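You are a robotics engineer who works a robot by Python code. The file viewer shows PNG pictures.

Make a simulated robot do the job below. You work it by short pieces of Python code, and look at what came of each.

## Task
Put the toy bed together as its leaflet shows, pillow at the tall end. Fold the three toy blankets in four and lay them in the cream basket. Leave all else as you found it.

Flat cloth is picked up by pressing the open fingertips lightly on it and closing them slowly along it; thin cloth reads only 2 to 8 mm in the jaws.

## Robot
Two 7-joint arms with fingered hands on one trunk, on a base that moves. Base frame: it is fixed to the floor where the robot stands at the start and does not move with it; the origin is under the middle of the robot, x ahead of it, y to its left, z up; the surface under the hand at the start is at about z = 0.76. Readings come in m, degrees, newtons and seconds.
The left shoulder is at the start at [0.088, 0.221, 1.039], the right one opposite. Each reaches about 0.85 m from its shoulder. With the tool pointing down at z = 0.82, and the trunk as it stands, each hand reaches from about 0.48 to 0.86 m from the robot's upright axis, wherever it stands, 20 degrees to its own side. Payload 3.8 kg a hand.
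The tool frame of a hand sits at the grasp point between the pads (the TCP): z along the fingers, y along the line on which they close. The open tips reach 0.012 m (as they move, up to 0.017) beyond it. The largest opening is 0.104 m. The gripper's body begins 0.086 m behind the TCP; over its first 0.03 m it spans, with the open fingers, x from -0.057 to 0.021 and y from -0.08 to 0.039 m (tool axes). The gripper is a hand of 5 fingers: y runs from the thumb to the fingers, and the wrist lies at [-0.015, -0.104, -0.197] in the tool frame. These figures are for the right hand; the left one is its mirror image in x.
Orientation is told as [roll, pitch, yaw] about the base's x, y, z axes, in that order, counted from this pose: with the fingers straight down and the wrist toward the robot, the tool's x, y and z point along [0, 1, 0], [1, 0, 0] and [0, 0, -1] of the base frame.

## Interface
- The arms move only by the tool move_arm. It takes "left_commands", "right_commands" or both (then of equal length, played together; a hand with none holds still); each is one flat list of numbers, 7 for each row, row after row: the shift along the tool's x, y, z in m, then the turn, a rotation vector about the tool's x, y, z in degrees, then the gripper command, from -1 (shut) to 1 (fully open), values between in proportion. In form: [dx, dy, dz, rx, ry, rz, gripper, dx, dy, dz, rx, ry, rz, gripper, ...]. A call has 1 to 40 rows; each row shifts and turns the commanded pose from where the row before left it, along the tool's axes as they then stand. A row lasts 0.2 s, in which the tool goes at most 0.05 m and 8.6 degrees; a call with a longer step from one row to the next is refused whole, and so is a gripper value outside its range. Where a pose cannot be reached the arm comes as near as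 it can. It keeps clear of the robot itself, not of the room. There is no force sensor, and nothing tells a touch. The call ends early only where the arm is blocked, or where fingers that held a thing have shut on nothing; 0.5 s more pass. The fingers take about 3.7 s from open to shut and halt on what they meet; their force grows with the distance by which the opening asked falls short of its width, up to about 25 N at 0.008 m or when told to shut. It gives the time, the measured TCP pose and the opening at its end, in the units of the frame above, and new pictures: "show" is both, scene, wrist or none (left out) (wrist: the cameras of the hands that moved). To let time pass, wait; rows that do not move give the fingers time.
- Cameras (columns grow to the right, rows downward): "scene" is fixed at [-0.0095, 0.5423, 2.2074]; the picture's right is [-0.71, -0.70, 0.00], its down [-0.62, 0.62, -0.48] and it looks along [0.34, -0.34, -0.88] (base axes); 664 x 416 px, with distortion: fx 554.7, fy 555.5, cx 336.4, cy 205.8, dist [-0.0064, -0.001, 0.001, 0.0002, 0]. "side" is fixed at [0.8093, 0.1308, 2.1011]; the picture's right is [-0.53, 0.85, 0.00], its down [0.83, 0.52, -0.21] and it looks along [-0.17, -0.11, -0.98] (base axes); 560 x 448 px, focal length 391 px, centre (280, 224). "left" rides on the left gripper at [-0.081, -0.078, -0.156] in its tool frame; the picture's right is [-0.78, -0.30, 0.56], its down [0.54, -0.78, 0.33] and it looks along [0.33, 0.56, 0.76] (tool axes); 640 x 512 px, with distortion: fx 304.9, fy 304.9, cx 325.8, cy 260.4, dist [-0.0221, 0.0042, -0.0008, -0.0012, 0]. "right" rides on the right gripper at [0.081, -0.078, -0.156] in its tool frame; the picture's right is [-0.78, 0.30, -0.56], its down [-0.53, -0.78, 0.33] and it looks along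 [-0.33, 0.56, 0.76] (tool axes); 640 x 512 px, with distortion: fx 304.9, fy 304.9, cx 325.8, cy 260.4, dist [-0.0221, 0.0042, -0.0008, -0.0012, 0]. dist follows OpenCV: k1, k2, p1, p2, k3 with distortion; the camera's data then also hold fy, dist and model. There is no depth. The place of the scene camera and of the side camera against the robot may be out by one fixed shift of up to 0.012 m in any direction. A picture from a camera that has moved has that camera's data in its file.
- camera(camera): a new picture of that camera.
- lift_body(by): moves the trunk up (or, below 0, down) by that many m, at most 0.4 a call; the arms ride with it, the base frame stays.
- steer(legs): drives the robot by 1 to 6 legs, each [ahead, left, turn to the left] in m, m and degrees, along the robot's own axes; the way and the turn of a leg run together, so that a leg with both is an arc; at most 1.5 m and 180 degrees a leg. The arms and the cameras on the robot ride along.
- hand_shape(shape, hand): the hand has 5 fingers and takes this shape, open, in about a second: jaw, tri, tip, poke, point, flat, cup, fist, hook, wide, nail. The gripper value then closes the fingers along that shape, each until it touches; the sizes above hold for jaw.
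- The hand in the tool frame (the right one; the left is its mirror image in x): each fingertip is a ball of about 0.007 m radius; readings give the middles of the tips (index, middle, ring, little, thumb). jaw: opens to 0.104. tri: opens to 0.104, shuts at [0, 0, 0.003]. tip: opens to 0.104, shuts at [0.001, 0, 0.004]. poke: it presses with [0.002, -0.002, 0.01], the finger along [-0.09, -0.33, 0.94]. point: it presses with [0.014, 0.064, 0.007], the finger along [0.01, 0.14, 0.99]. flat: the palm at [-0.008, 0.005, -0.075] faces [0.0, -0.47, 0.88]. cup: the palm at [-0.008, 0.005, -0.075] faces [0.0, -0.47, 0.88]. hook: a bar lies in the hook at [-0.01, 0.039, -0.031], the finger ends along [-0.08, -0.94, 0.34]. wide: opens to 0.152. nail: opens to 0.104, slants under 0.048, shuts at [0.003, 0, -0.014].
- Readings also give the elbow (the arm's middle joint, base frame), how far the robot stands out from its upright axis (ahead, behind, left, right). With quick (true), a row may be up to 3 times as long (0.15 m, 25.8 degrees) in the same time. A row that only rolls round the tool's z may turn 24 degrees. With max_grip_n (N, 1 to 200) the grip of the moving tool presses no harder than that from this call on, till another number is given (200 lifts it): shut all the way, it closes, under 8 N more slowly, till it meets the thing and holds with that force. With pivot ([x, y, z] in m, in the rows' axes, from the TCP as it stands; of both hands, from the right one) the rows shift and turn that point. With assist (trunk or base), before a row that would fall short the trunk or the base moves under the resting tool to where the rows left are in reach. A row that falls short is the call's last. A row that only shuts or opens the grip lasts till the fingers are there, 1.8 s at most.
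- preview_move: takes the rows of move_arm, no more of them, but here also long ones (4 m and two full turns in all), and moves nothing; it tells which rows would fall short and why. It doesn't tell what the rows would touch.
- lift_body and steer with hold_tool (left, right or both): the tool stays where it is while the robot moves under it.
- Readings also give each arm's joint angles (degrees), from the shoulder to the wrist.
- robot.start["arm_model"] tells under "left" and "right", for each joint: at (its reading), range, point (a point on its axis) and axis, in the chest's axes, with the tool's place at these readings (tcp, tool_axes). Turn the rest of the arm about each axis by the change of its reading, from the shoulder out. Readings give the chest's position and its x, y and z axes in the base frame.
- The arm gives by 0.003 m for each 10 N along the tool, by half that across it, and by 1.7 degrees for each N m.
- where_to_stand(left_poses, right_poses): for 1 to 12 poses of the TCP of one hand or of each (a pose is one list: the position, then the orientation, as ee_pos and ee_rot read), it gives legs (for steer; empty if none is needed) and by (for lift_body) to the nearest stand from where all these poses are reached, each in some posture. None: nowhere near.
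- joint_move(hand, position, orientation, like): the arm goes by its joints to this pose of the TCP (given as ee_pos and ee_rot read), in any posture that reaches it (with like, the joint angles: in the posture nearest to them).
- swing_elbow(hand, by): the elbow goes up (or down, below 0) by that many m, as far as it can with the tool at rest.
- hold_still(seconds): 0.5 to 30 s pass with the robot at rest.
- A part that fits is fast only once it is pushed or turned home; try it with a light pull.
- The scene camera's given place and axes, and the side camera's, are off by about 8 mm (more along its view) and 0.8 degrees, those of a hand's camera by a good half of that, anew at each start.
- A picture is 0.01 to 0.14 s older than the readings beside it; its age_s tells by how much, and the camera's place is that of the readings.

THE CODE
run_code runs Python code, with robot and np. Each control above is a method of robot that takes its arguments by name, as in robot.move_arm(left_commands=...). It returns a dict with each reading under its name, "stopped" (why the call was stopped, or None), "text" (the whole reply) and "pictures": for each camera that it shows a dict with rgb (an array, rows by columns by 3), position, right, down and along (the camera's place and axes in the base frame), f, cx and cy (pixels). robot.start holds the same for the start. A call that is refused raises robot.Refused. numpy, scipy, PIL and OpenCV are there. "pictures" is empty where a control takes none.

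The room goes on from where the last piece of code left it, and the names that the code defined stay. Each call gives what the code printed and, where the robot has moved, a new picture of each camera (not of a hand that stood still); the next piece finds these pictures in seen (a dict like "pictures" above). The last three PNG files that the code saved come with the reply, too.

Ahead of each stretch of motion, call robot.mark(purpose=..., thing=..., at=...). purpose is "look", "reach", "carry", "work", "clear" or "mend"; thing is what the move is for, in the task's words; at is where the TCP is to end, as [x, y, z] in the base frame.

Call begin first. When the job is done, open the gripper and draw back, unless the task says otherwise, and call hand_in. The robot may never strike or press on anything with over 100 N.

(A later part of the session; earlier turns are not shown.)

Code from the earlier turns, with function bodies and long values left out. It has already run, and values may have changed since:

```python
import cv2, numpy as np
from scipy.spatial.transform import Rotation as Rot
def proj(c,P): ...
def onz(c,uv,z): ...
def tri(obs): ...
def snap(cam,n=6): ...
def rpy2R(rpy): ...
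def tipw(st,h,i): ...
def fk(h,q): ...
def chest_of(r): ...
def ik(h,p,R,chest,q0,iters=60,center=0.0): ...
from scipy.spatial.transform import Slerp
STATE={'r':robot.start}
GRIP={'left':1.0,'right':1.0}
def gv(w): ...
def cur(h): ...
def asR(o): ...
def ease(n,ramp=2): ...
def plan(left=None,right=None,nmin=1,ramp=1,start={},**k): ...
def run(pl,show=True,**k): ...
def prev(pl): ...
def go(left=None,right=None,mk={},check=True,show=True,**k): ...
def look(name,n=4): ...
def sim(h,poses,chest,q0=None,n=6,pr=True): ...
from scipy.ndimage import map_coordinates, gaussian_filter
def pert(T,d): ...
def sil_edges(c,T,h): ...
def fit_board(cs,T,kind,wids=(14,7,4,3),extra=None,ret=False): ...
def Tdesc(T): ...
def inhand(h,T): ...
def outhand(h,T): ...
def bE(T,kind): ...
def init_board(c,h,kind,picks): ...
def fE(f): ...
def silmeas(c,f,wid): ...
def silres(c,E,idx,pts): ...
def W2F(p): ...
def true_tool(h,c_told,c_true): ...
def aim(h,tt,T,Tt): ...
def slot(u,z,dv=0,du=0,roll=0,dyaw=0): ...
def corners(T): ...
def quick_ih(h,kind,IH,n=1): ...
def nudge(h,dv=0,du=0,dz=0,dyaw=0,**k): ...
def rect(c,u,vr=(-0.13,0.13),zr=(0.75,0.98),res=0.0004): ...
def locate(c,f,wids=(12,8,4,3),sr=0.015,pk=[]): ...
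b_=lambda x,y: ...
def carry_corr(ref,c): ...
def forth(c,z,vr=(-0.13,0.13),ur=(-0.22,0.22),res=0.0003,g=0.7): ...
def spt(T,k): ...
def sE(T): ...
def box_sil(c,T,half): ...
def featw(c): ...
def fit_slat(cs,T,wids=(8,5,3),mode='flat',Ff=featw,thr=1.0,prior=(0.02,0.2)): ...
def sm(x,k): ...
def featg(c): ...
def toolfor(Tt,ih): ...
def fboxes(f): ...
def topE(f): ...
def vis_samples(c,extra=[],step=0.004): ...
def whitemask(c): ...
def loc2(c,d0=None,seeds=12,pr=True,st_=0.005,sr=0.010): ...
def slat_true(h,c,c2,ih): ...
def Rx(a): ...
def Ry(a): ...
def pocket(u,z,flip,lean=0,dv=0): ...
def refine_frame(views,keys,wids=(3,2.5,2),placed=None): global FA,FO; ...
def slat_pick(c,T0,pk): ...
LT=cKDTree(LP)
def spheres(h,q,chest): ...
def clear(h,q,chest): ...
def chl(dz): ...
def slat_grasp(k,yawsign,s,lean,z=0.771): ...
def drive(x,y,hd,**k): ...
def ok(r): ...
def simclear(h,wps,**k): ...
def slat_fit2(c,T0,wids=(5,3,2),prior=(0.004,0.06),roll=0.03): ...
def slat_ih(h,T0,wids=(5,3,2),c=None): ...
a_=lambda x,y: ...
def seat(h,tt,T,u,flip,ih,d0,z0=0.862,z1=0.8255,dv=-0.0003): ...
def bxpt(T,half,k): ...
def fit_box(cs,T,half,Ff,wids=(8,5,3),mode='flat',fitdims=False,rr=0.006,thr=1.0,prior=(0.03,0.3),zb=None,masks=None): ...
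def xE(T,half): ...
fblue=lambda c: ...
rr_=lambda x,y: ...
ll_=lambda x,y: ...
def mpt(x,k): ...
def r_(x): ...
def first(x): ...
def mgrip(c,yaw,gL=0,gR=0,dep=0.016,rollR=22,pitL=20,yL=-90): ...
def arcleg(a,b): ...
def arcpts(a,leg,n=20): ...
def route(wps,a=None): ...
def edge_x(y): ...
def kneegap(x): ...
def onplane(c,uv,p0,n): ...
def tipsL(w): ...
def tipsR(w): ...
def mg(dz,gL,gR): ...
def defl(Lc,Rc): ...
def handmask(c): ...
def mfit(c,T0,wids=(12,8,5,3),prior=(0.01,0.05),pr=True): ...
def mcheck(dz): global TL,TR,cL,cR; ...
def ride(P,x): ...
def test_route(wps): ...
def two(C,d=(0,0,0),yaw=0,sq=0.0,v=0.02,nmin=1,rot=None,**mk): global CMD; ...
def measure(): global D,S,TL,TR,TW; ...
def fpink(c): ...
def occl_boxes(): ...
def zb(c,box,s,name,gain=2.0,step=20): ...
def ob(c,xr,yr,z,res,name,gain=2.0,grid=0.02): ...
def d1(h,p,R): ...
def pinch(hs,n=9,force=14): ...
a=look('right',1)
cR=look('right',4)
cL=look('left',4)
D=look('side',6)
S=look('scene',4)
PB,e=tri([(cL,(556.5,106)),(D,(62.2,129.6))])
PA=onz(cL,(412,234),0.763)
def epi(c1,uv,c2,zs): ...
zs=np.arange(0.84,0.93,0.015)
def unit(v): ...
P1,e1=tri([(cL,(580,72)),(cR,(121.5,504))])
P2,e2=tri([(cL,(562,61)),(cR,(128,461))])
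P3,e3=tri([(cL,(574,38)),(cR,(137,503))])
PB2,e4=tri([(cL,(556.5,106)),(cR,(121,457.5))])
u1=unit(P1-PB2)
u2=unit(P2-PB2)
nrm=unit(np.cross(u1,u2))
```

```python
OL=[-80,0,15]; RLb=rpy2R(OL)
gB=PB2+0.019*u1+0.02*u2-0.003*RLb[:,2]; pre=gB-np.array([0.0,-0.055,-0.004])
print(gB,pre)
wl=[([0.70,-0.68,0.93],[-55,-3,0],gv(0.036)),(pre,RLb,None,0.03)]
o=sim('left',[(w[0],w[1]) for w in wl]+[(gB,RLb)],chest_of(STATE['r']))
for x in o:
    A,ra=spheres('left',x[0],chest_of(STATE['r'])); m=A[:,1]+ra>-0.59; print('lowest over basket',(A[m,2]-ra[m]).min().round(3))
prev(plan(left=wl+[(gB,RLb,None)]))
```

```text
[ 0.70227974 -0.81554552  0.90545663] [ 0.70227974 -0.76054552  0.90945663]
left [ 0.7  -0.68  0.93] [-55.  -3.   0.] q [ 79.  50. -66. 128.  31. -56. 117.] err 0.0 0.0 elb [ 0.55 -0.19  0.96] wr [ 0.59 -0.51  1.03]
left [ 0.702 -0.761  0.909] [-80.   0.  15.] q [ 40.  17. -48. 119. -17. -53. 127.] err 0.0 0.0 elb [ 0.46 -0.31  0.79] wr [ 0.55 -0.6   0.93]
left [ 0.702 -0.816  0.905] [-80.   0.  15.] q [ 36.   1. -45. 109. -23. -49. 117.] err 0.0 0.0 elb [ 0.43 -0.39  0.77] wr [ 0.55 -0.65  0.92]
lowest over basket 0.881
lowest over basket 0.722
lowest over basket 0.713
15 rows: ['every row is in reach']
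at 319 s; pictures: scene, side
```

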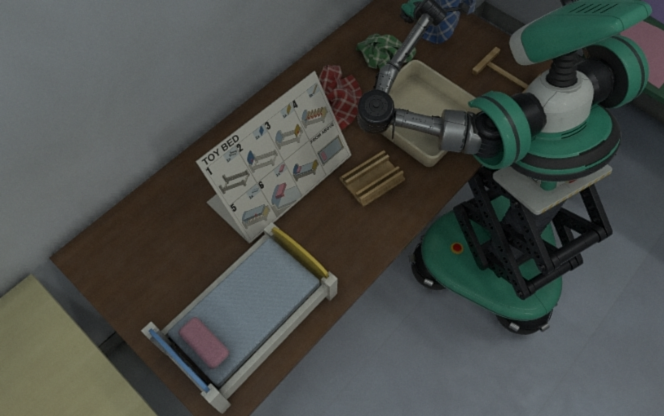

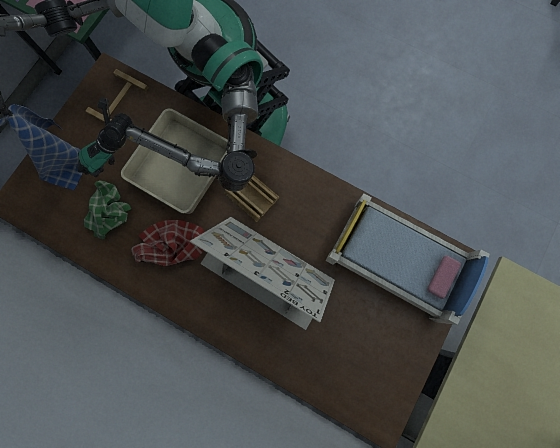

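```python
def swing(h,q,ch,dz):
    p,R,pts,_=fk(h,q); p=ch[1]@p+ch[0]; R=ch[1]@R; z0=(ch[1]@pts[3]+ch[0])[2]; q=np.array(q,float)
    for it in range(200):
        pp,RR,pts,axs=fk(h,q); J=np.r_[np.cross(axs,pp-pts).T,axs.T]; n=np.linalg.svd(J)[2][-1]
        z=(ch[1]@pts[3]+ch[0])[2]; z2=(ch[1]@fk(h,q+n)[2][3]+ch[0])[2]
        if abs(z-z0-dz)<0.003: break
        q,_,_,_=ik(h,p,R,ch,q+n*np.sign((z2-z)*(z0+dz-z)),5)
    return q
BK=(0.415,0.74,-0.595,-0.285,0.832)
def roomgap(h,q,ch,skip=6):
    A,ra=spheres(h,q,ch); A,ra=A[:-skip+1],ra[:-skip+1]
    dx=np.maximum(np.maximum(BK[0]-A[:,0],A[:,0]-BK[1]),0); dy=np.maximum(np.maximum(BK[2]-A[:,1],A[:,1]-BK[3]),0); dz=np.maximum(A[:,2]-BK[4],0)
    g1=(np.sqrt(dx**2+dy**2+dz**2)-ra).min(); on=(A[:,0]>0.28)&(A[:,1]>-1.0); g2=(A[on,2]-ra[on]-0.80).min() if on.any() else 1
    return min(g1,g2,(LT.query(A)[0]-ra).min(),(1.05-A[:,0]-ra).min())
def chk(left=None,right=None,q0={},pr=True,**k):
    pl=plan(left,right,**k); ch=chest_of(STATE['r']); Q={h:np.array(q0.get(h,STATE['r'][h+'_joint angles'])) for h in('left','right')}; out=[]
    for i in range(len(next(iter(pl.values())))):
        e=0
        for h in pl:
            Q[h],e1,ea,pts=ik(h,pl[h][i][0],pl[h][i][1],ch,Q[h],25,0.05); e=max(e,e1)
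        A,ra=spheres('left',Q['left'],ch); B,rb=spheres('right',Q['right'],ch)
        out.append([roomgap('left',Q['left'],ch),roomgap('right',Q['right'],ch),(np.linalg.norm(A[:,None]-B[None],axis=2)-ra[:,None]-rb[None]).min(),-e])
    m=np.min(out,0)
    if pr: print(len(out)-1,'rows; gaps L,R,between, -err',m.round(3),{h:(Q[h].round(0).tolist(),(ch[1]@fk(h,Q[h])[2][3]+ch[0]).round(2).tolist()) for h in pl})
    return m,Q
ch=chest_of(STATE['r']); qL=np.array(STATE['r']['left_joint angles'])
for dz in(0,0.08,0.14):
    q1=swing('left',qL,ch,dz)
    for O in([-80,0,15],[-65,0,15],[-55,0,10],[-45,0,10],[-65,15,5]):
        print(dz,O,end=' '); chk(left=[([0.70,-0.68,0.94],[O[0]*0.7,0,0],None),(pre,O,None),(gB,O,None)],q0={'left':q1})
```

```text
0 [-80, 0, 15] 15 rows; gaps L,R,between, -err [-0.061  0.157  0.168 -0.   ] {'left': ([49.0, 12.0, -57.0, 109.0, -21.0, -55.0, 136.0], [0.49, -0.35, 0.81])}
0 [-65, 0, 15] 13 rows; gaps L,R,between, -err [-0.028  0.157  0.141 -0.   ] {'left': ([69.0, 16.0, -68.0, 109.0, -1.0, -71.0, 134.0], [0.56, -0.35, 0.88])}
0 [-55, 0, 10] 12 rows; gaps L,R,between, -err [ 0.022  0.157  0.117 -0.   ] {'left': ([81.0, 18.0, -73.0, 107.0, 16.0, -72.0, 129.0], [0.59, -0.35, 0.93])}
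0 [-45, 0, 10] 11 rows; gaps L,R,between, -err [ 0.066  0.157  0.094 -0.   ] {'left': ([92.0, 16.0, -78.0, 103.0, 28.0, -78.0, 126.0], [0.6, -0.36, 0.98])}
0 [-65, 15, 5] 14 rows; gaps L,R,between, -err [-0.005  0.157  0.108 -0.   ] {'left': ([74.0, 21.0, -64.0, 107.0, 25.0, -61.0, 130.0], [0.57, -0.33, 0.9])}
0.08 [-80, 0, 15] 15 rows; gaps L,R,between, -err [-0.055  0.157  0.168 -0.   ] {'left': ([54.0, 15.0, -61.0, 109.0, -20.0, -57.0, 141.0], [0.51, -0.34, 0.82])}
0.08 [-65, 0, 15] 13 rows; gaps L,R,between, -err [-0.003  0.157  0.141 -0.   ] {'left': ([76.0, 18.0, -74.0, 109.0, 2.0, -71.0, 141.0], [0.58, -0.34, 0.91])}
0.08 [-55, 0, 10] 12 rows; gaps L,R,between, -err [ 0.056  0.157  0.117 -0.   ] {'left': ([90.0, 20.0, -81.0, 107.0, 19.0, -70.0, 136.0], [0.6, -0.34, 0.97])}
0.08 [-45, 0, 10] 11 rows; gaps L,R,between, -err [ 0.104  0.157  0.094 -0.   ] {'left': ([100.0, 17.0, -86.0, 103.0, 33.0, -74.0, 133.0], [0.61, -0.36, 1.02])}
0.08 [-65, 15, 5] 14 rows; gaps L,R,between, -err [ 0.024  0.157  0.108 -0.   ] {'left': ([81.0, 24.0, -72.0, 107.0, 27.0, -58.0, 137.0], [0.59, -0.32, 0.93])}
0.14 [-80, 0, 15] 15 rows; gaps L,R,between, -err [-0.055  0.157  0.168 -0.   ] {'left': ([55.0, 15.0, -62.0, 109.0, -20.0, -57.0, 142.0], [0.52, -0.34, 0.83])}
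0.14 [-65, 0, 15] 13 rows; gaps L,R,between, -err [ 0.003  0.157  0.141 -0.   ] {'left': ([77.0, 18.0, -75.0, 109.0, 2.0, -71.0, 142.0], [0.58, -0.34, 0.91])}
0.14 [-55, 0, 10] 12 rows; gaps L,R,between, -err [ 0.065  0.157  0.117 -0.   ] {'left': ([92.0, 20.0, -82.0, 107.0, 20.0, -70.0, 138.0], [0.6, -0.34, 0.98])}
0.14 [-45, 0, 10] 11 rows; gaps L,R,between, -err [ 0.115  0.157  0.094 -0.   ] {'left': ([103.0, 17.0, -88.0, 103.0, 34.0, -73.0, 135.0], [0.61, -0.36, 1.03])}
0.14 [-65, 15, 5] 14 rows; gaps L,R,between, -err [ 0.031  0.157  0.108 -0.   ] {'left': ([83.0, 24.0, -74.0, 107.0, 28.0, -57.0, 138.0], [0.59, -0.31, 0.94])}
at 319 s; pictures: none, as the robot has not moved
```

```python
OL=[-46,0,24]; RLb=rpy2R(OL)
gB=PB2+0.019*u1+0.02*u2-0.003*RLb[:,2]; pre=gB+np.array([-0.004,0.05,0.004])
wl=[([0.70,-0.68,0.93],[-32,-3,5],gv(0.036)),(pre,RLb,None,0.03)]
m,Q=chk(left=wl+[(gB,RLb,None)])
robot.mark(purpose='reach',thing='blue blanket',at=[float(x) for x in gB])
if m.min()>-0.001 and m[0]>0.025:
    r=ok(go(left=wl)); cR=look('right',4); cL=look('left',4); D=look('side',4)
    zb(cL,(200,160,480,440),3.5,'a.png',2.0,20); zb(cR,(0,290,300,512),3.5,'b.png')
```

```text
12 rows; gaps L,R,between, -err [ 0.062  0.157  0.094 -0.   ] {'left': ([91.0, 8.0, -78.0, 100.0, 21.0, -92.0, 137.0], [0.59, -0.4, 0.97])}
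11 rows: ['every row is in reach']
t 321.3 stopped: None base [0.1763, -0.529, -14.9] chest [0.2217, -0.5426, 1.0508]
  left [0.6981, -0.7665, 0.9111] [-46.1, -0.1, 24.2] w 0.0364 q [93.2, 17.8, -79.5, 111.2, 24.6, -93.2, 139.5] elb [0.6031, -0.3521, 0.9831]
  right [0.7682, -0.7893, 1.1] [-0.1, -19.9, 50.1] w 0.0047 q [97.3, 26.0, -31.6, 70.8, 87.8, -86.7, -26.1] elb [0.4327, -0.9462, 1.0259]
   ["left joints allow a turn about the tool's z of: [360.0, -60.0]"]
at 322 s; pictures: scene, left, side, a.png, b.png
```

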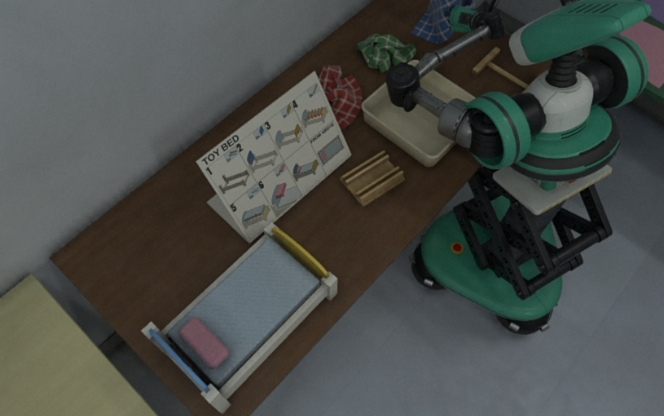

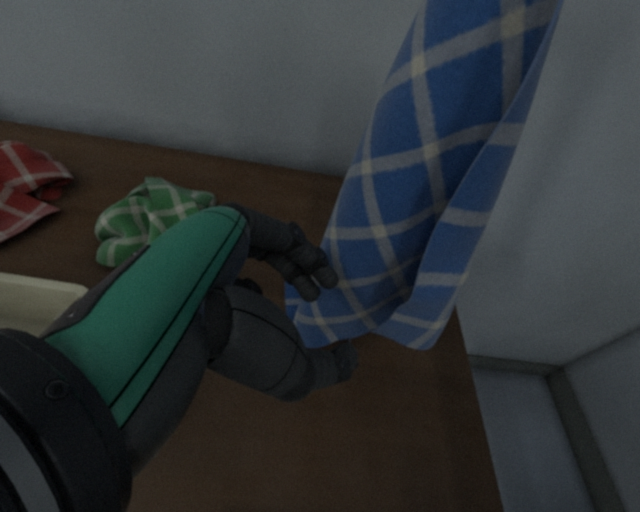

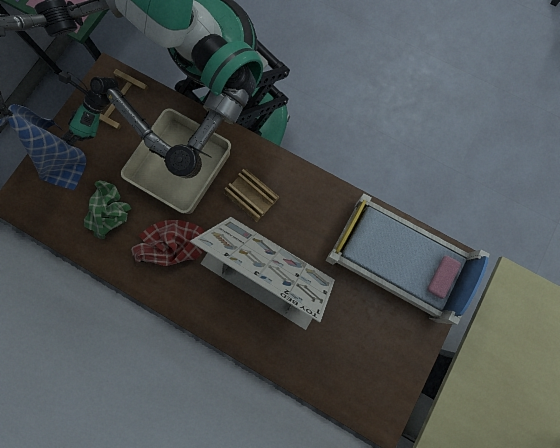

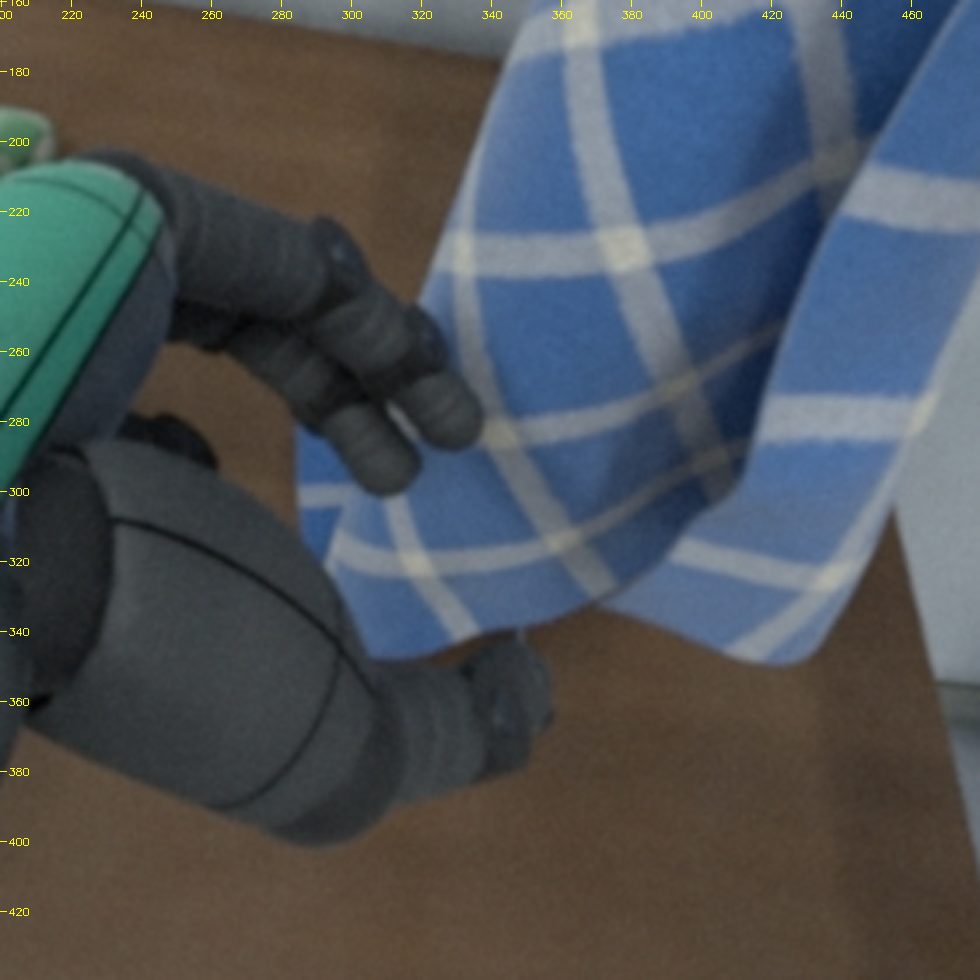

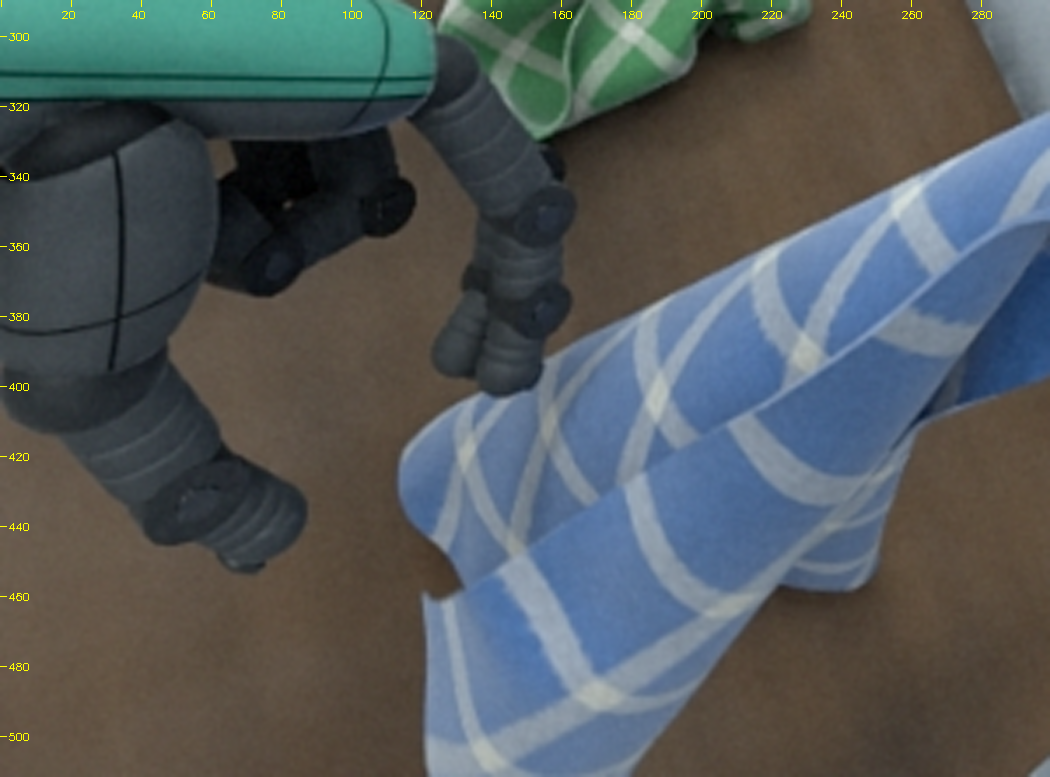

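```python
PB2,e4=tri([(cL,(369,333)),(cR,(121,459.5))]); P2,e2=tri([(cL,(392,317)),(cR,(128,461))]); P3,e3=tri([(cL,(437,326)),(cR,(137,503))]); P1,e1=tri([(cL,(409,346)),(cR,(121.5,504))])
print(PB2,e4,P2,e2,P3,e3,P1,e1)
st=STATE['r']
for i,a,b in((4,(346,354),(76,437)),(0,(327,278),(145,392)),(1,(309,290),(131,389))): print(i,tipw(st,'left',i).round(4),tri([(cL,a),(cR,b)]))
g=PB2+0.6*(P3-PB2); print('target',g)
```

```text
[ 0.70658245 -0.79806433  0.87777663] [[-2.7, -4.9], [-3.9, 4.9]] [ 0.70335302 -0.8043558   0.91018301] [[-3.0, -5.1], [-3.9, 5.1]] [ 0.70335637 -0.83433498  0.91038596] [[-3.5, -6.2], [-5.1, 6.6]] [ 0.7024928  -0.82921779  0.87598789] [[-2.3, -4.5], [-3.9, 4.8]]
4 [ 0.6754 -0.7794  0.9093] (array([ 0.67311762, -0.77541028,  0.91296552]), [[-3.6, -7.4], [-6.0, 6.0]])
0 [ 0.7234 -0.7643  0.9139] (array([ 0.72392641, -0.75808548,  0.91168645]), [[-4.3, -6.0], [-3.4, 5.7]])
1 [ 0.7197 -0.7536  0.9035] (array([ 0.71785234, -0.7485555 ,  0.90107343]), [[-3.3, -4.5], [-2.6, 4.4]])
target [ 0.7046468  -0.81982672  0.89734222]
at 322 s; pictures: none, as the robot has not moved
```

```python
gB=np.array([0.704,-0.821,0.899])
r=ok(go(left=[(gB,RLb,gv(0.028),0.015)],show=False))
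r=pinch('left',n=4,force=12); print(r['stopped']); d1('left',gB,RLb); print(r['left_fingertips'],r['right_gripper_width'],r['right_fingertips'])
cR=look('right',4); cL=look('left',4)
zb(cL,(230,180,480,430),3.8,'a.png',2.0,20); zb(cR,(0,290,300,512),3.5,'b.png')
```

```text
5 rows: ['every row is in reach']
None
left dp [-0.3  0.3 -0.1] dR [ 0.1 -0.1 -0.4] w 0.0 tips [[-8.1, 1.4, 4.1], [0.4, -8.4, 4.0]]
[[-0.0081, 0.0014, 0.0041], [0.0091, 0.0034, 0.0036], [0.0239, -0.0068, -0.0618], [0.0361, -0.0076, -0.067], [0.0004, -0.0084, 0.004]] 0.0043 [[0.0036, 0.0003, 0.0004], [-0.0083, -0.002, -0.0592], [-0.0245, -0.0051, -0.0664], [-0.0374, -0.0058, -0.0693], [-0.0079, -0.0022, 0.0]]
at 328 s; pictures: scene, left, side, a.png, b.png
```

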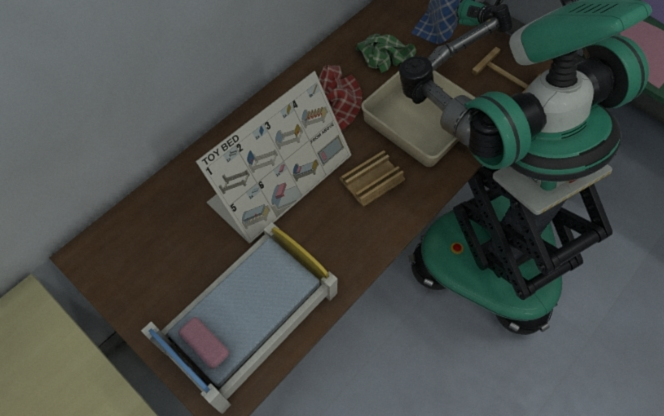

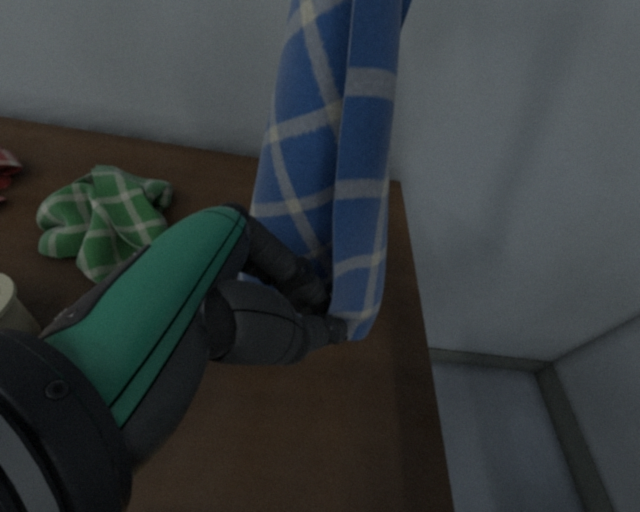

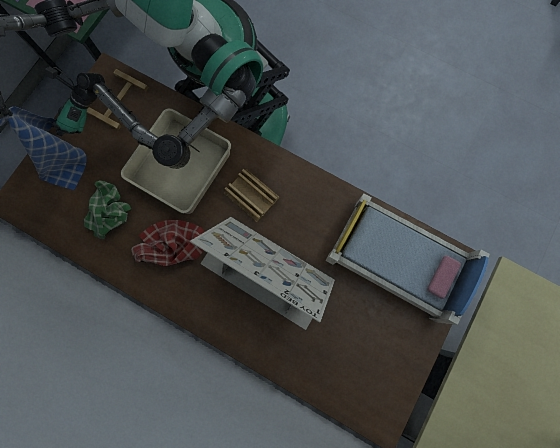

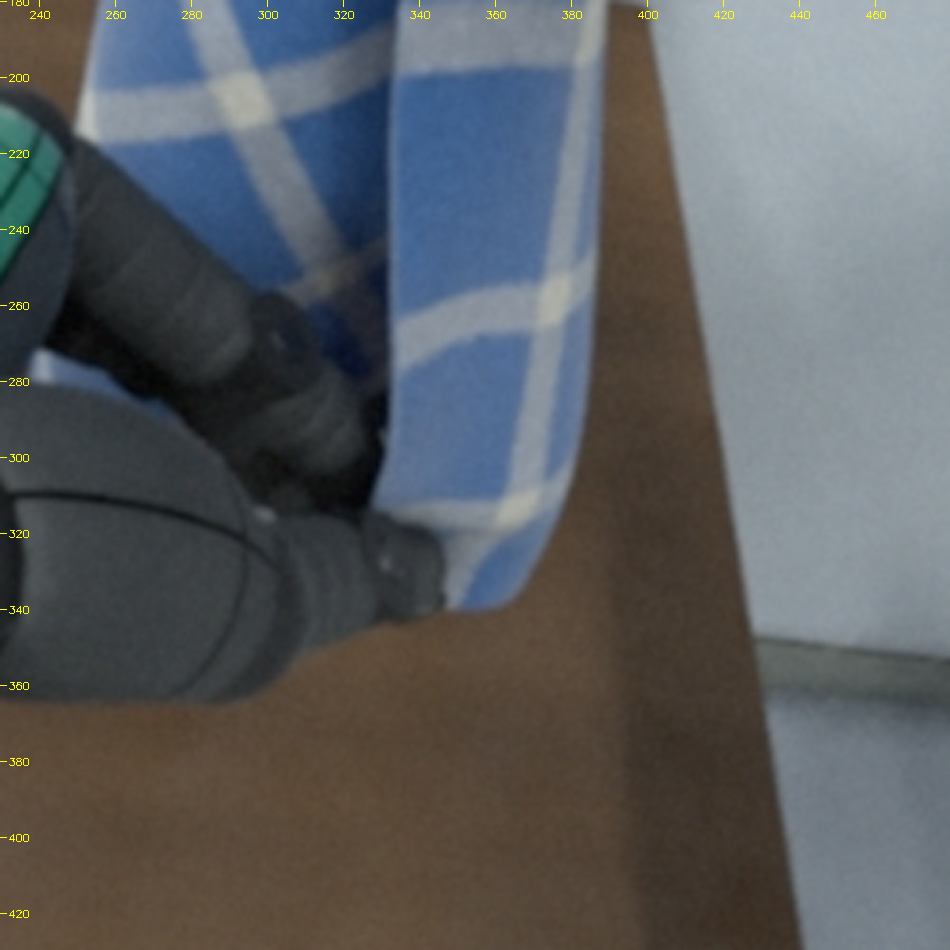

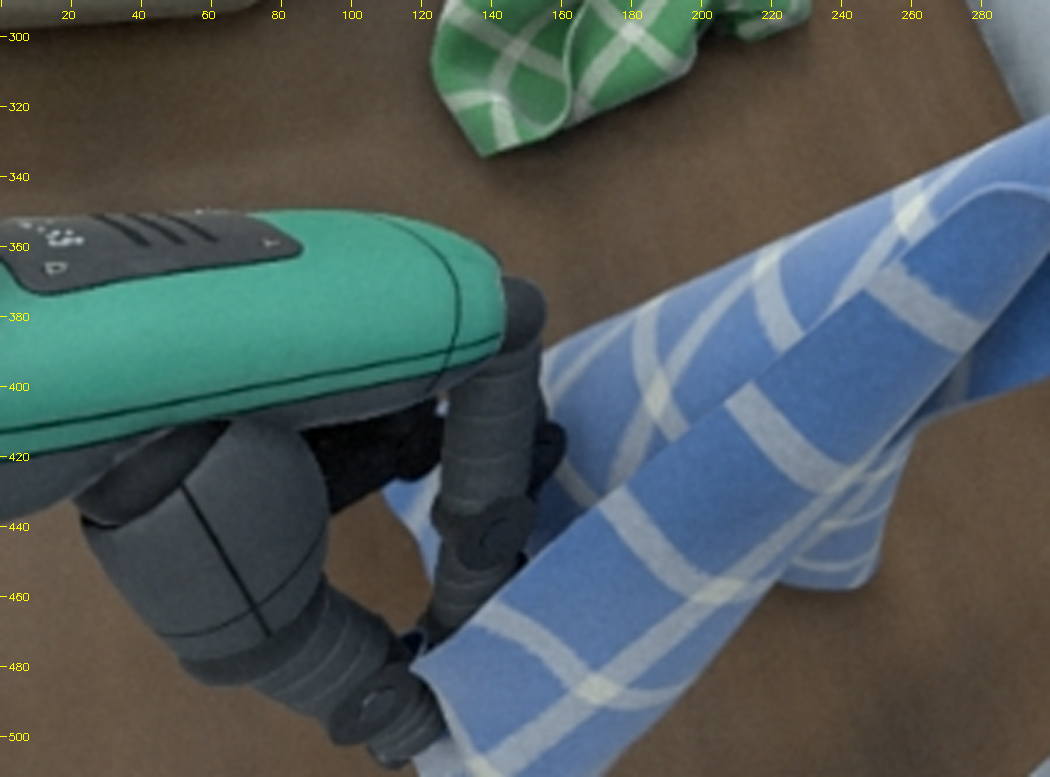

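```python
def pair(pl_,Ol,pr__,Or,n=None,v=0.035,w=6,mid=()):
    """synchronous two-hand path through (pl,Ol,pr,Or) waypoints"""
    pass
def sync(wps,v=0.035,w=6,start=None,nmin=1,smooth=True):
    st_={h:(start or {}).get(h) or cur(h) for h in('left','right')}
    P={h:[st_[h][0]] for h in st_}; R={h:[st_[h][1]] for h in st_}; c=[]
    for wp in wps:
        for h,(p,O) in zip(('left','right'),(wp[0:2],wp[2:4])):
            P[h].append(np.array(p,float) if p is not None else P[h][-1]); R[h].append(asR(O) if O is not None else R[h][-1])
        vv=wp[4] if len(wp)>4 else v
        c.append(max(max(np.linalg.norm(P[h][-1]-P[h][-2])/vv,np.degrees(Rot.from_matrix(R[h][-2].T@R[h][-1]).magnitude())/w,1e-3) for h in P))
    T=np.r_[0,np.cumsum(c)]; n=max(nmin,1)
    while ease(n,1)[1]<T[-1]: n+=1
    ts=np.clip(np.r_[0,ease(n,1)[0]]*T[-1],0,T[-1]); pl={}
    from scipy.interpolate import PchipInterpolator
    for h in P:
        f=PchipInterpolator(T,np.array(P[h])) if smooth and len(T)>2 else (lambda t,h=h:np.array([np.interp(t,T,np.array(P[h])[:,k]) for k in range(3)]))
        sl=Slerp(T,Rot.from_matrix(np.array(R[h]))); pl[h]=[(np.array(f(t)),sl(t).as_matrix(),GRIP[h]) for t in ts]
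    return pl
def chkp(pl):
    ch=chest_of(STATE['r']); Q={h:np.array(STATE['r'][h+'_joint angles']) for h in('left','right')}; out=[]
    for i in range(len(next(iter(pl.values())))):
        e=0
        for h in pl:
            Q[h],e1,ea,pts=ik(h,pl[h][i][0],pl[h][i][1],ch,Q[h],25,0.05); e=max(e,e1)
        A,ra=spheres('left',Q['left'],ch); B,rb=spheres('right',Q['right'],ch)
        out.append([roomgap('left',Q['left'],ch),roomgap('right',Q['right'],ch),(np.linalg.norm(A[:,None]-B[None],axis=2)-ra[:,None]-rb[None]).min(),-e])
    m=np.min(out,0); print(len(out)-1,'rows; gaps L,R,between, -err',m.round(3),{h:(Q[h].round(0).tolist(),(ch[1]@fk(h,Q[h])[2][3]+ch[0]).round(2).tolist()) for h in pl})
    if len(pl)==2: d=[np.linalg.norm(a[0]-b[0]) for a,b in zip(pl['left'],pl['right'])]; print('hand distance',np.round([min(d),max(d),d[-1]],4))
    return m
HL,HR=[10,-22,-25],[5,-22,25]
pl=sync([([0.675,-0.73,0.975],[-25,-8,5],[0.73,-0.845,1.115],[0,-20,42]),([0.655,-0.685,1.07],[-5,-16,-15],[0.685,-0.878,1.125],[3,-22,32]),([0.645,-0.682,1.13],HL,[0.655,-0.888,1.13],HR)],v=0.025)
m=chkp(pl); okp=prev(pl)
robot.mark(purpose='work',thing='blue blanket',at=[0.645,-0.682,1.13])
if m[:3].min()>0.015 and okp:
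    r=run(pl); print(r['left_fingertips'],r['right_fingertips'])
```

```text
13 rows; gaps L,R,between, -err [ 0.064  0.158  0.095 -0.   ] {'left': ([141.0, 23.0, -82.0, 110.0, 69.0, -95.0, 73.0], [0.56, -0.31, 1.21]), 'right': ([93.0, 59.0, -32.0, 99.0, 98.0, -78.0, -0.0], [0.3, -1.04, 1.03])}
hand distance [0.1891 0.2132 0.2062]
13 rows: ['every row is in reach']
t 331.3 stopped: None base [0.1764, -0.529, -14.9] chest [0.2215, -0.5428, 1.0517]
  left [0.6454, -0.6822, 1.1301] [10.0, -22.1, -24.7] w 0.0 q [131.5, 20.5, -72.2, 109.6, 61.0, -103.4, 69.4] elb [0.577, -0.3298, 1.1731]
  right [0.6552, -0.8884, 1.1294] [5.0, -22.3, 24.9] w 0.0043 q [85.7, 51.2, -19.1, 99.4, 89.3, -86.4, 0.5] elb [0.327, -1.029, 1.0021]
   ["left joints allow a turn about the tool's z of: [160.0, -90.0]", "right joints allow a turn about the tool's z of: [170.0, -80.0]"]
[[-0.0081, 0.0014, 0.0041], [0.0091, 0.0034, 0.0036], [0.0251, -0.0036, -0.0658], [0.0378, -0.0047, -0.0706], [0.0009, -0.0067, 0.0043]] [[0.0036, 0.0003, 0.0004], [-0.0083, -0.002, -0.0592], [-0.0245, -0.0051, -0.0664], [-0.0374, -0.0058, -0.0693], [-0.0079, -0.0022, 0.0]]
at 331 s; pictures: scene, right, left, side
```

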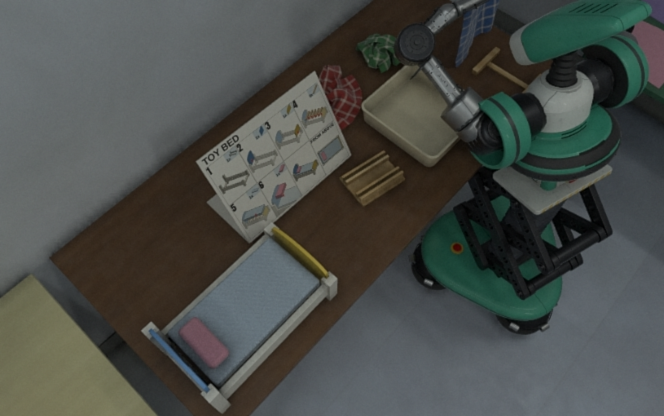

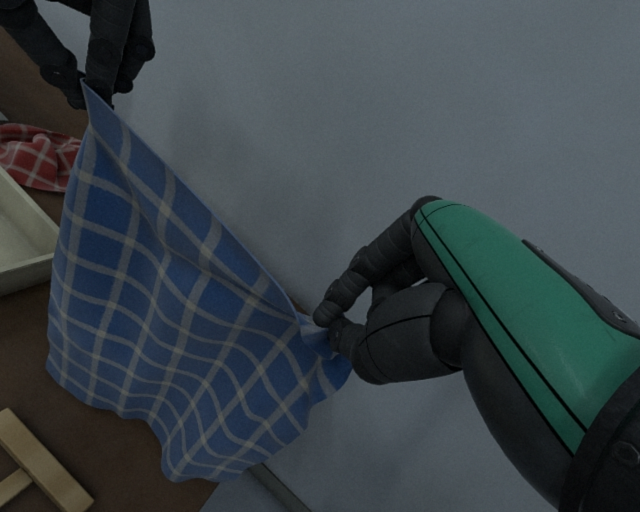

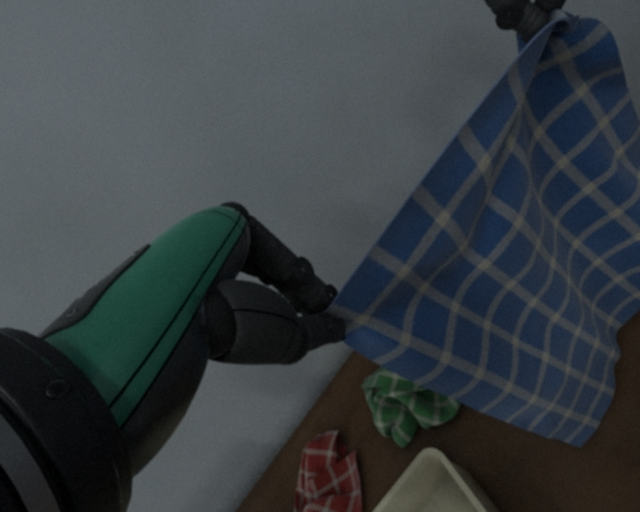

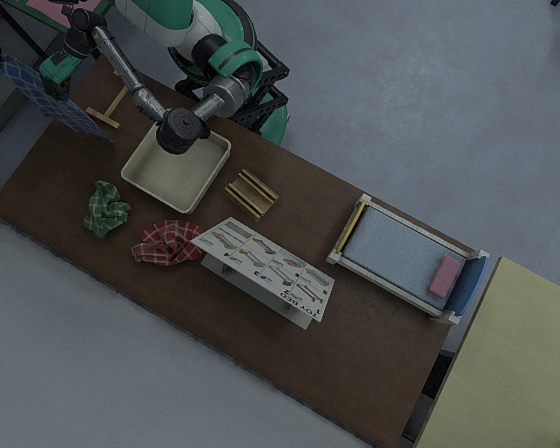

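```python
def settle(cam='right',tol=2.4,mx=12):
    a=snap(cam,1)['rgb'].astype(np.float32)
    for i in range(mx):
        b=snap(cam,1)['rgb'].astype(np.float32); d=np.abs(gaussian_filter(a-b,(1.5,1.5,0))).max(2); n=(d>10).sum(); a=b
        if n<30: break
    print('settle',i,n)
settle()
cR=look('right',4); cL=look('left',4); D=look('side',4); S=look('scene',4)
zb(cL,(300,0,640,470),2.2,'a.png',2.0,20); zb(cR,(20,60,380,500),2.3,'b.png'); zb(D,(0,40,130,150),7,'c.png',1.6,10)
```

```text
settle 0 0
at 335 s; pictures: a.png, b.png, c.png
```

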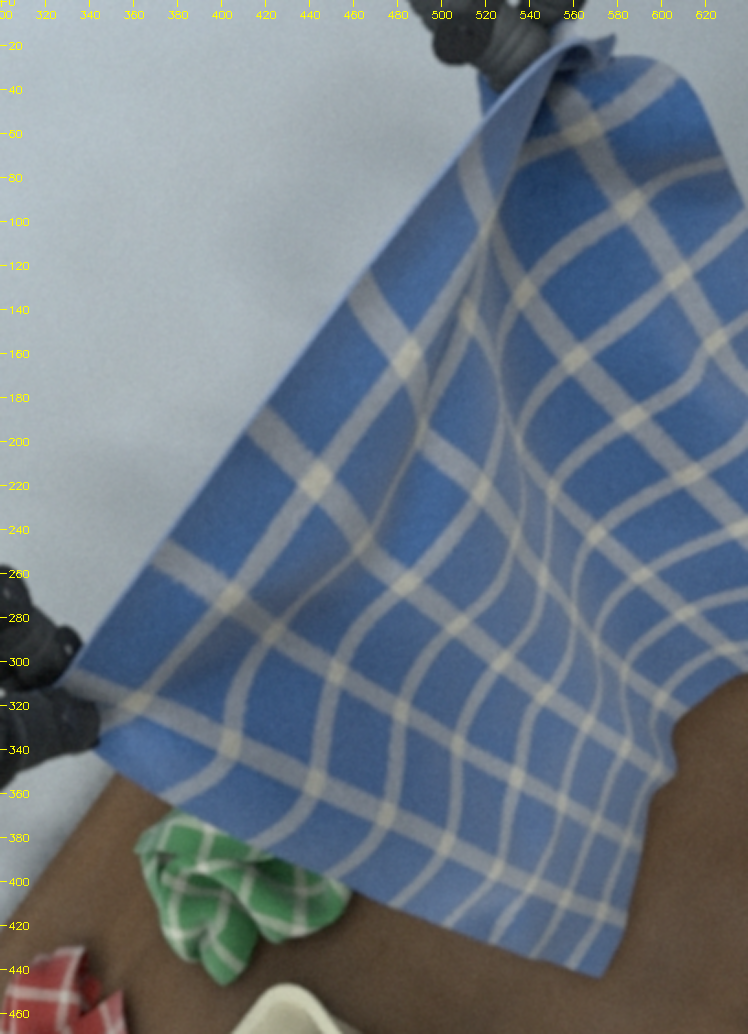

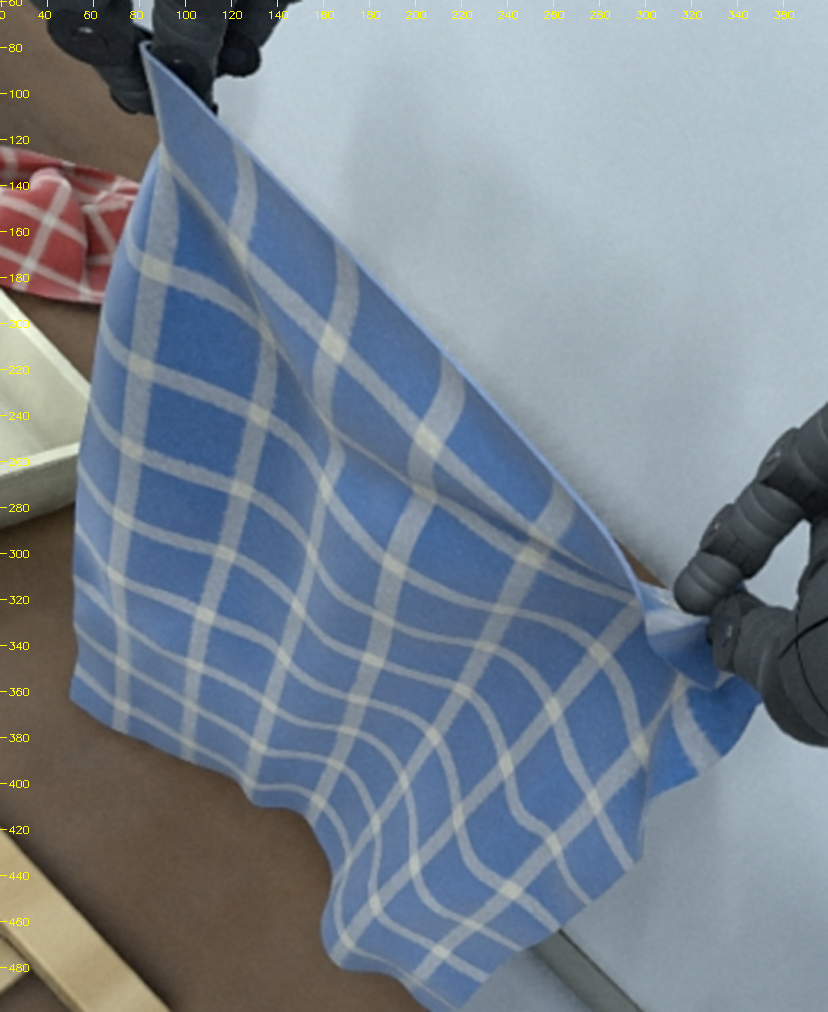

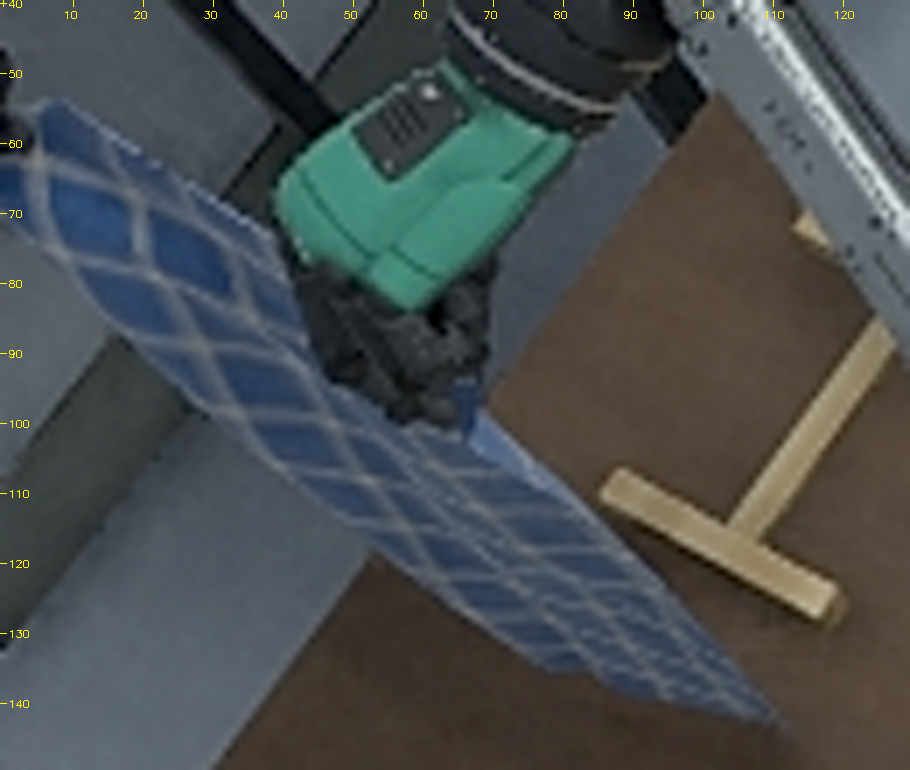

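```python
print('A',tri([(cL,(572.5,442.5)),(cR,(50.5,362))]),tri([(cL,(572.5,442.5)),(D,(113,143.5))]))
for nm,a,b in(('v1h9',(573,415),(72.5,366)),('v1h1',(362,318),(91,131)),('v1h2',(404,337),(87,176)),('v1h3',(443,355),(80,218)),('v1h5',(502,383),(73,286)),('v2h1',(404,272),(123,166)),('v3h1',(443,219),(164,209)),('v4h1',(485,162),(205,250)),('v3 bottom',(605,350),(129,408)),('v4 bottom',(610,325),(156,416)),('v6h2',(562,60),(280,342))):
    print(nm,tri([(cL,a),(cR,b)]))
for uv in [(218,498),(163,476),(200,486),(296,433),(262,463)]: print(uv,[onz(cR,uv,z).round(3).tolist() for z in(0.78,0.80,0.85,0.9)])
zb(S,(440,0,520,80),10,'a.png',1.6,10)
```

```text
A (array([ 0.63799636, -0.69017777,  0.78369649]), [[-3.1, -2.0], [-2.4, 1.9]]) (array([ 0.64155291, -0.6913441 ,  0.77159045]), [[-1.3, -2.9], [0.8, -0.2]])
v1h9 (array([ 0.64741478, -0.71463341,  0.80001421]), [[-2.8, -1.7], [-2.1, 1.8]])
v1h1 (array([ 0.64282201, -0.6865039 ,  1.10965702]), [[-2.3, -1.2], [-1.5, 1.9]])
v1h2 (array([ 0.64211292, -0.6905451 ,  1.07337607]), [[-3.6, -2.1], [-2.7, 2.7]])
v1h3 (array([ 0.6393082 , -0.69503419,  1.03508367]), [[-3.6, -2.1], [-2.9, 2.5]])
v1h5 (array([ 0.63972192, -0.70184383,  0.95355764]), [[-2.5, -1.5], [-2.0, 1.6]])
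v2h1 (array([ 0.63862167, -0.72570617,  1.11091842]), [[-4.5, -2.3], [-3.1, 3.6]])
v3h1 (array([ 0.64055476, -0.76573108,  1.109734  ]), [[-3.6, -1.6], [-2.4, 2.8]])
v4h1 (array([ 0.63884916, -0.80592449,  1.11231512]), [[-4.1, -1.5], [-2.5, 3.1]])
v3 bottom (array([ 0.66880672, -0.79616313,  0.78718051]), [[-1.8, -0.8], [-1.1, 1.2]])
v4 bottom (array([ 0.68525878, -0.82597883,  0.7825646 ]), [[-3.6, -1.5], [-2.2, 2.5]])
v6h2 (array([ 0.63805315, -0.87846584,  1.10939807]), [[1.9, 0.3], [0.9, -1.4]])
(218, 498) [[0.681, -0.957, 0.78], [0.674, -0.953, 0.8], [0.656, -0.946, 0.85], [0.637, -0.938, 0.9]]
(163, 476) [[0.654, -0.887, 0.78], [0.647, -0.887, 0.8], [0.632, -0.887, 0.85], [0.617, -0.886, 0.9]]
(200, 486) [[0.675, -0.929, 0.78], [0.668, -0.927, 0.8], [0.651, -0.922, 0.85], [0.633, -0.917, 0.9]]
(296, 433) [[0.823, -0.995, 0.78], [0.81, -0.99, 0.8], [0.776, -0.978, 0.85], [0.743, -0.966, 0.9]]
(262, 463) [[0.751, -0.977, 0.78], [0.74, -0.973, 0.8], [0.715, -0.963, 0.85], [0.689, -0.953, 0.9]]
at 335 s; pictures: a.png
```

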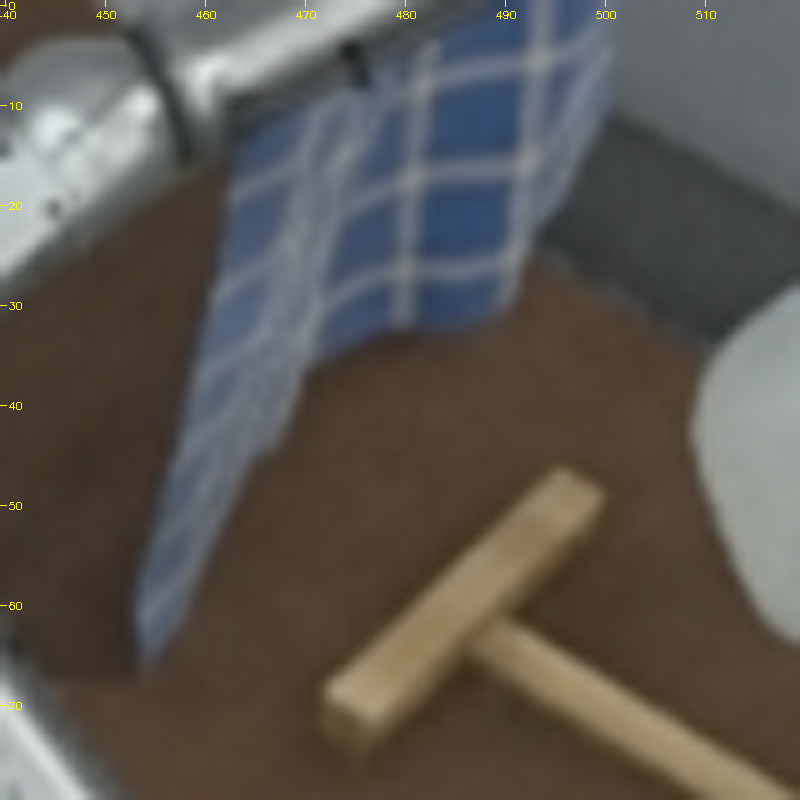

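```python
HL,HR=[8,-22,-22],[5,-22,12]
def two_wp(x,z,yl=-0.658,dy=-0.201,dzr=-0.027,dxr=0.004,v=0.025,Ol=None,Or=None): return ([x,yl,z],Ol or HL,[x+dxr,yl+dy,z+dzr],Or or HR,v)
pl=sync([two_wp(0.655,1.122,v=0.012),two_wp(0.725,1.078,v=0.018),two_wp(0.895,0.905,v=0.02)])
m=chkp(pl); okp=prev(pl)
robot.mark(purpose='work',thing='blue blanket',at=[0.895,-0.658,0.905])
if m[:3].min()>0.015 and okp:
    r=run(pl); settle(); cR=look('right',4); cL=look('left',4); D=look('side',4); S=look('scene',4)
    ob(D,(0.55,1.0),(-1.0,-0.55),0.762,0.0005,'a.png',1.6,0.05); ob(S,(0.55,1.0),(-1.0,-0.55),0.762,0.0005,'b.png',1.6,0.05)
```

```text
22 rows; gaps L,R,between, -err [ 0.142  0.076  0.067 -0.   ] {'left': ([109.0, 28.0, -93.0, 86.0, 37.0, -62.0, 65.0], [0.61, -0.3, 1.05]), 'right': ([82.0, 27.0, -48.0, 62.0, 67.0, -47.0, -7.0], [0.42, -0.94, 0.95])}
hand distance [0.2027 0.2064 0.2028]
22 rows: ['every row is in reach']
t 339.4 stopped: None base [0.1764, -0.529, -14.9] chest [0.2218, -0.5431, 1.0503]
  left [0.8939, -0.6581, 0.9041] [7.9, -21.7, -22.0] w 0.0 q [107.9, 28.1, -91.2, 86.1, 36.9, -63.0, 63.9] elb [0.606, -0.301, 1.0489]
  right [0.8981, -0.8587, 0.8784] [4.9, -22.1, 12.1] w 0.0043 q [78.3, 24.2, -38.7, 63.0, 60.9, -50.7, -9.1] elb [0.42, -0.9311, 0.934]
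   ["left joints allow a turn about the tool's z of: [100.0, -90.0]", "right joints allow a turn about the tool's z of: [100.0, -40.0]"]
settle 0 0
at 340 s; pictures: scene, right, left, side, a.png, b.png
```

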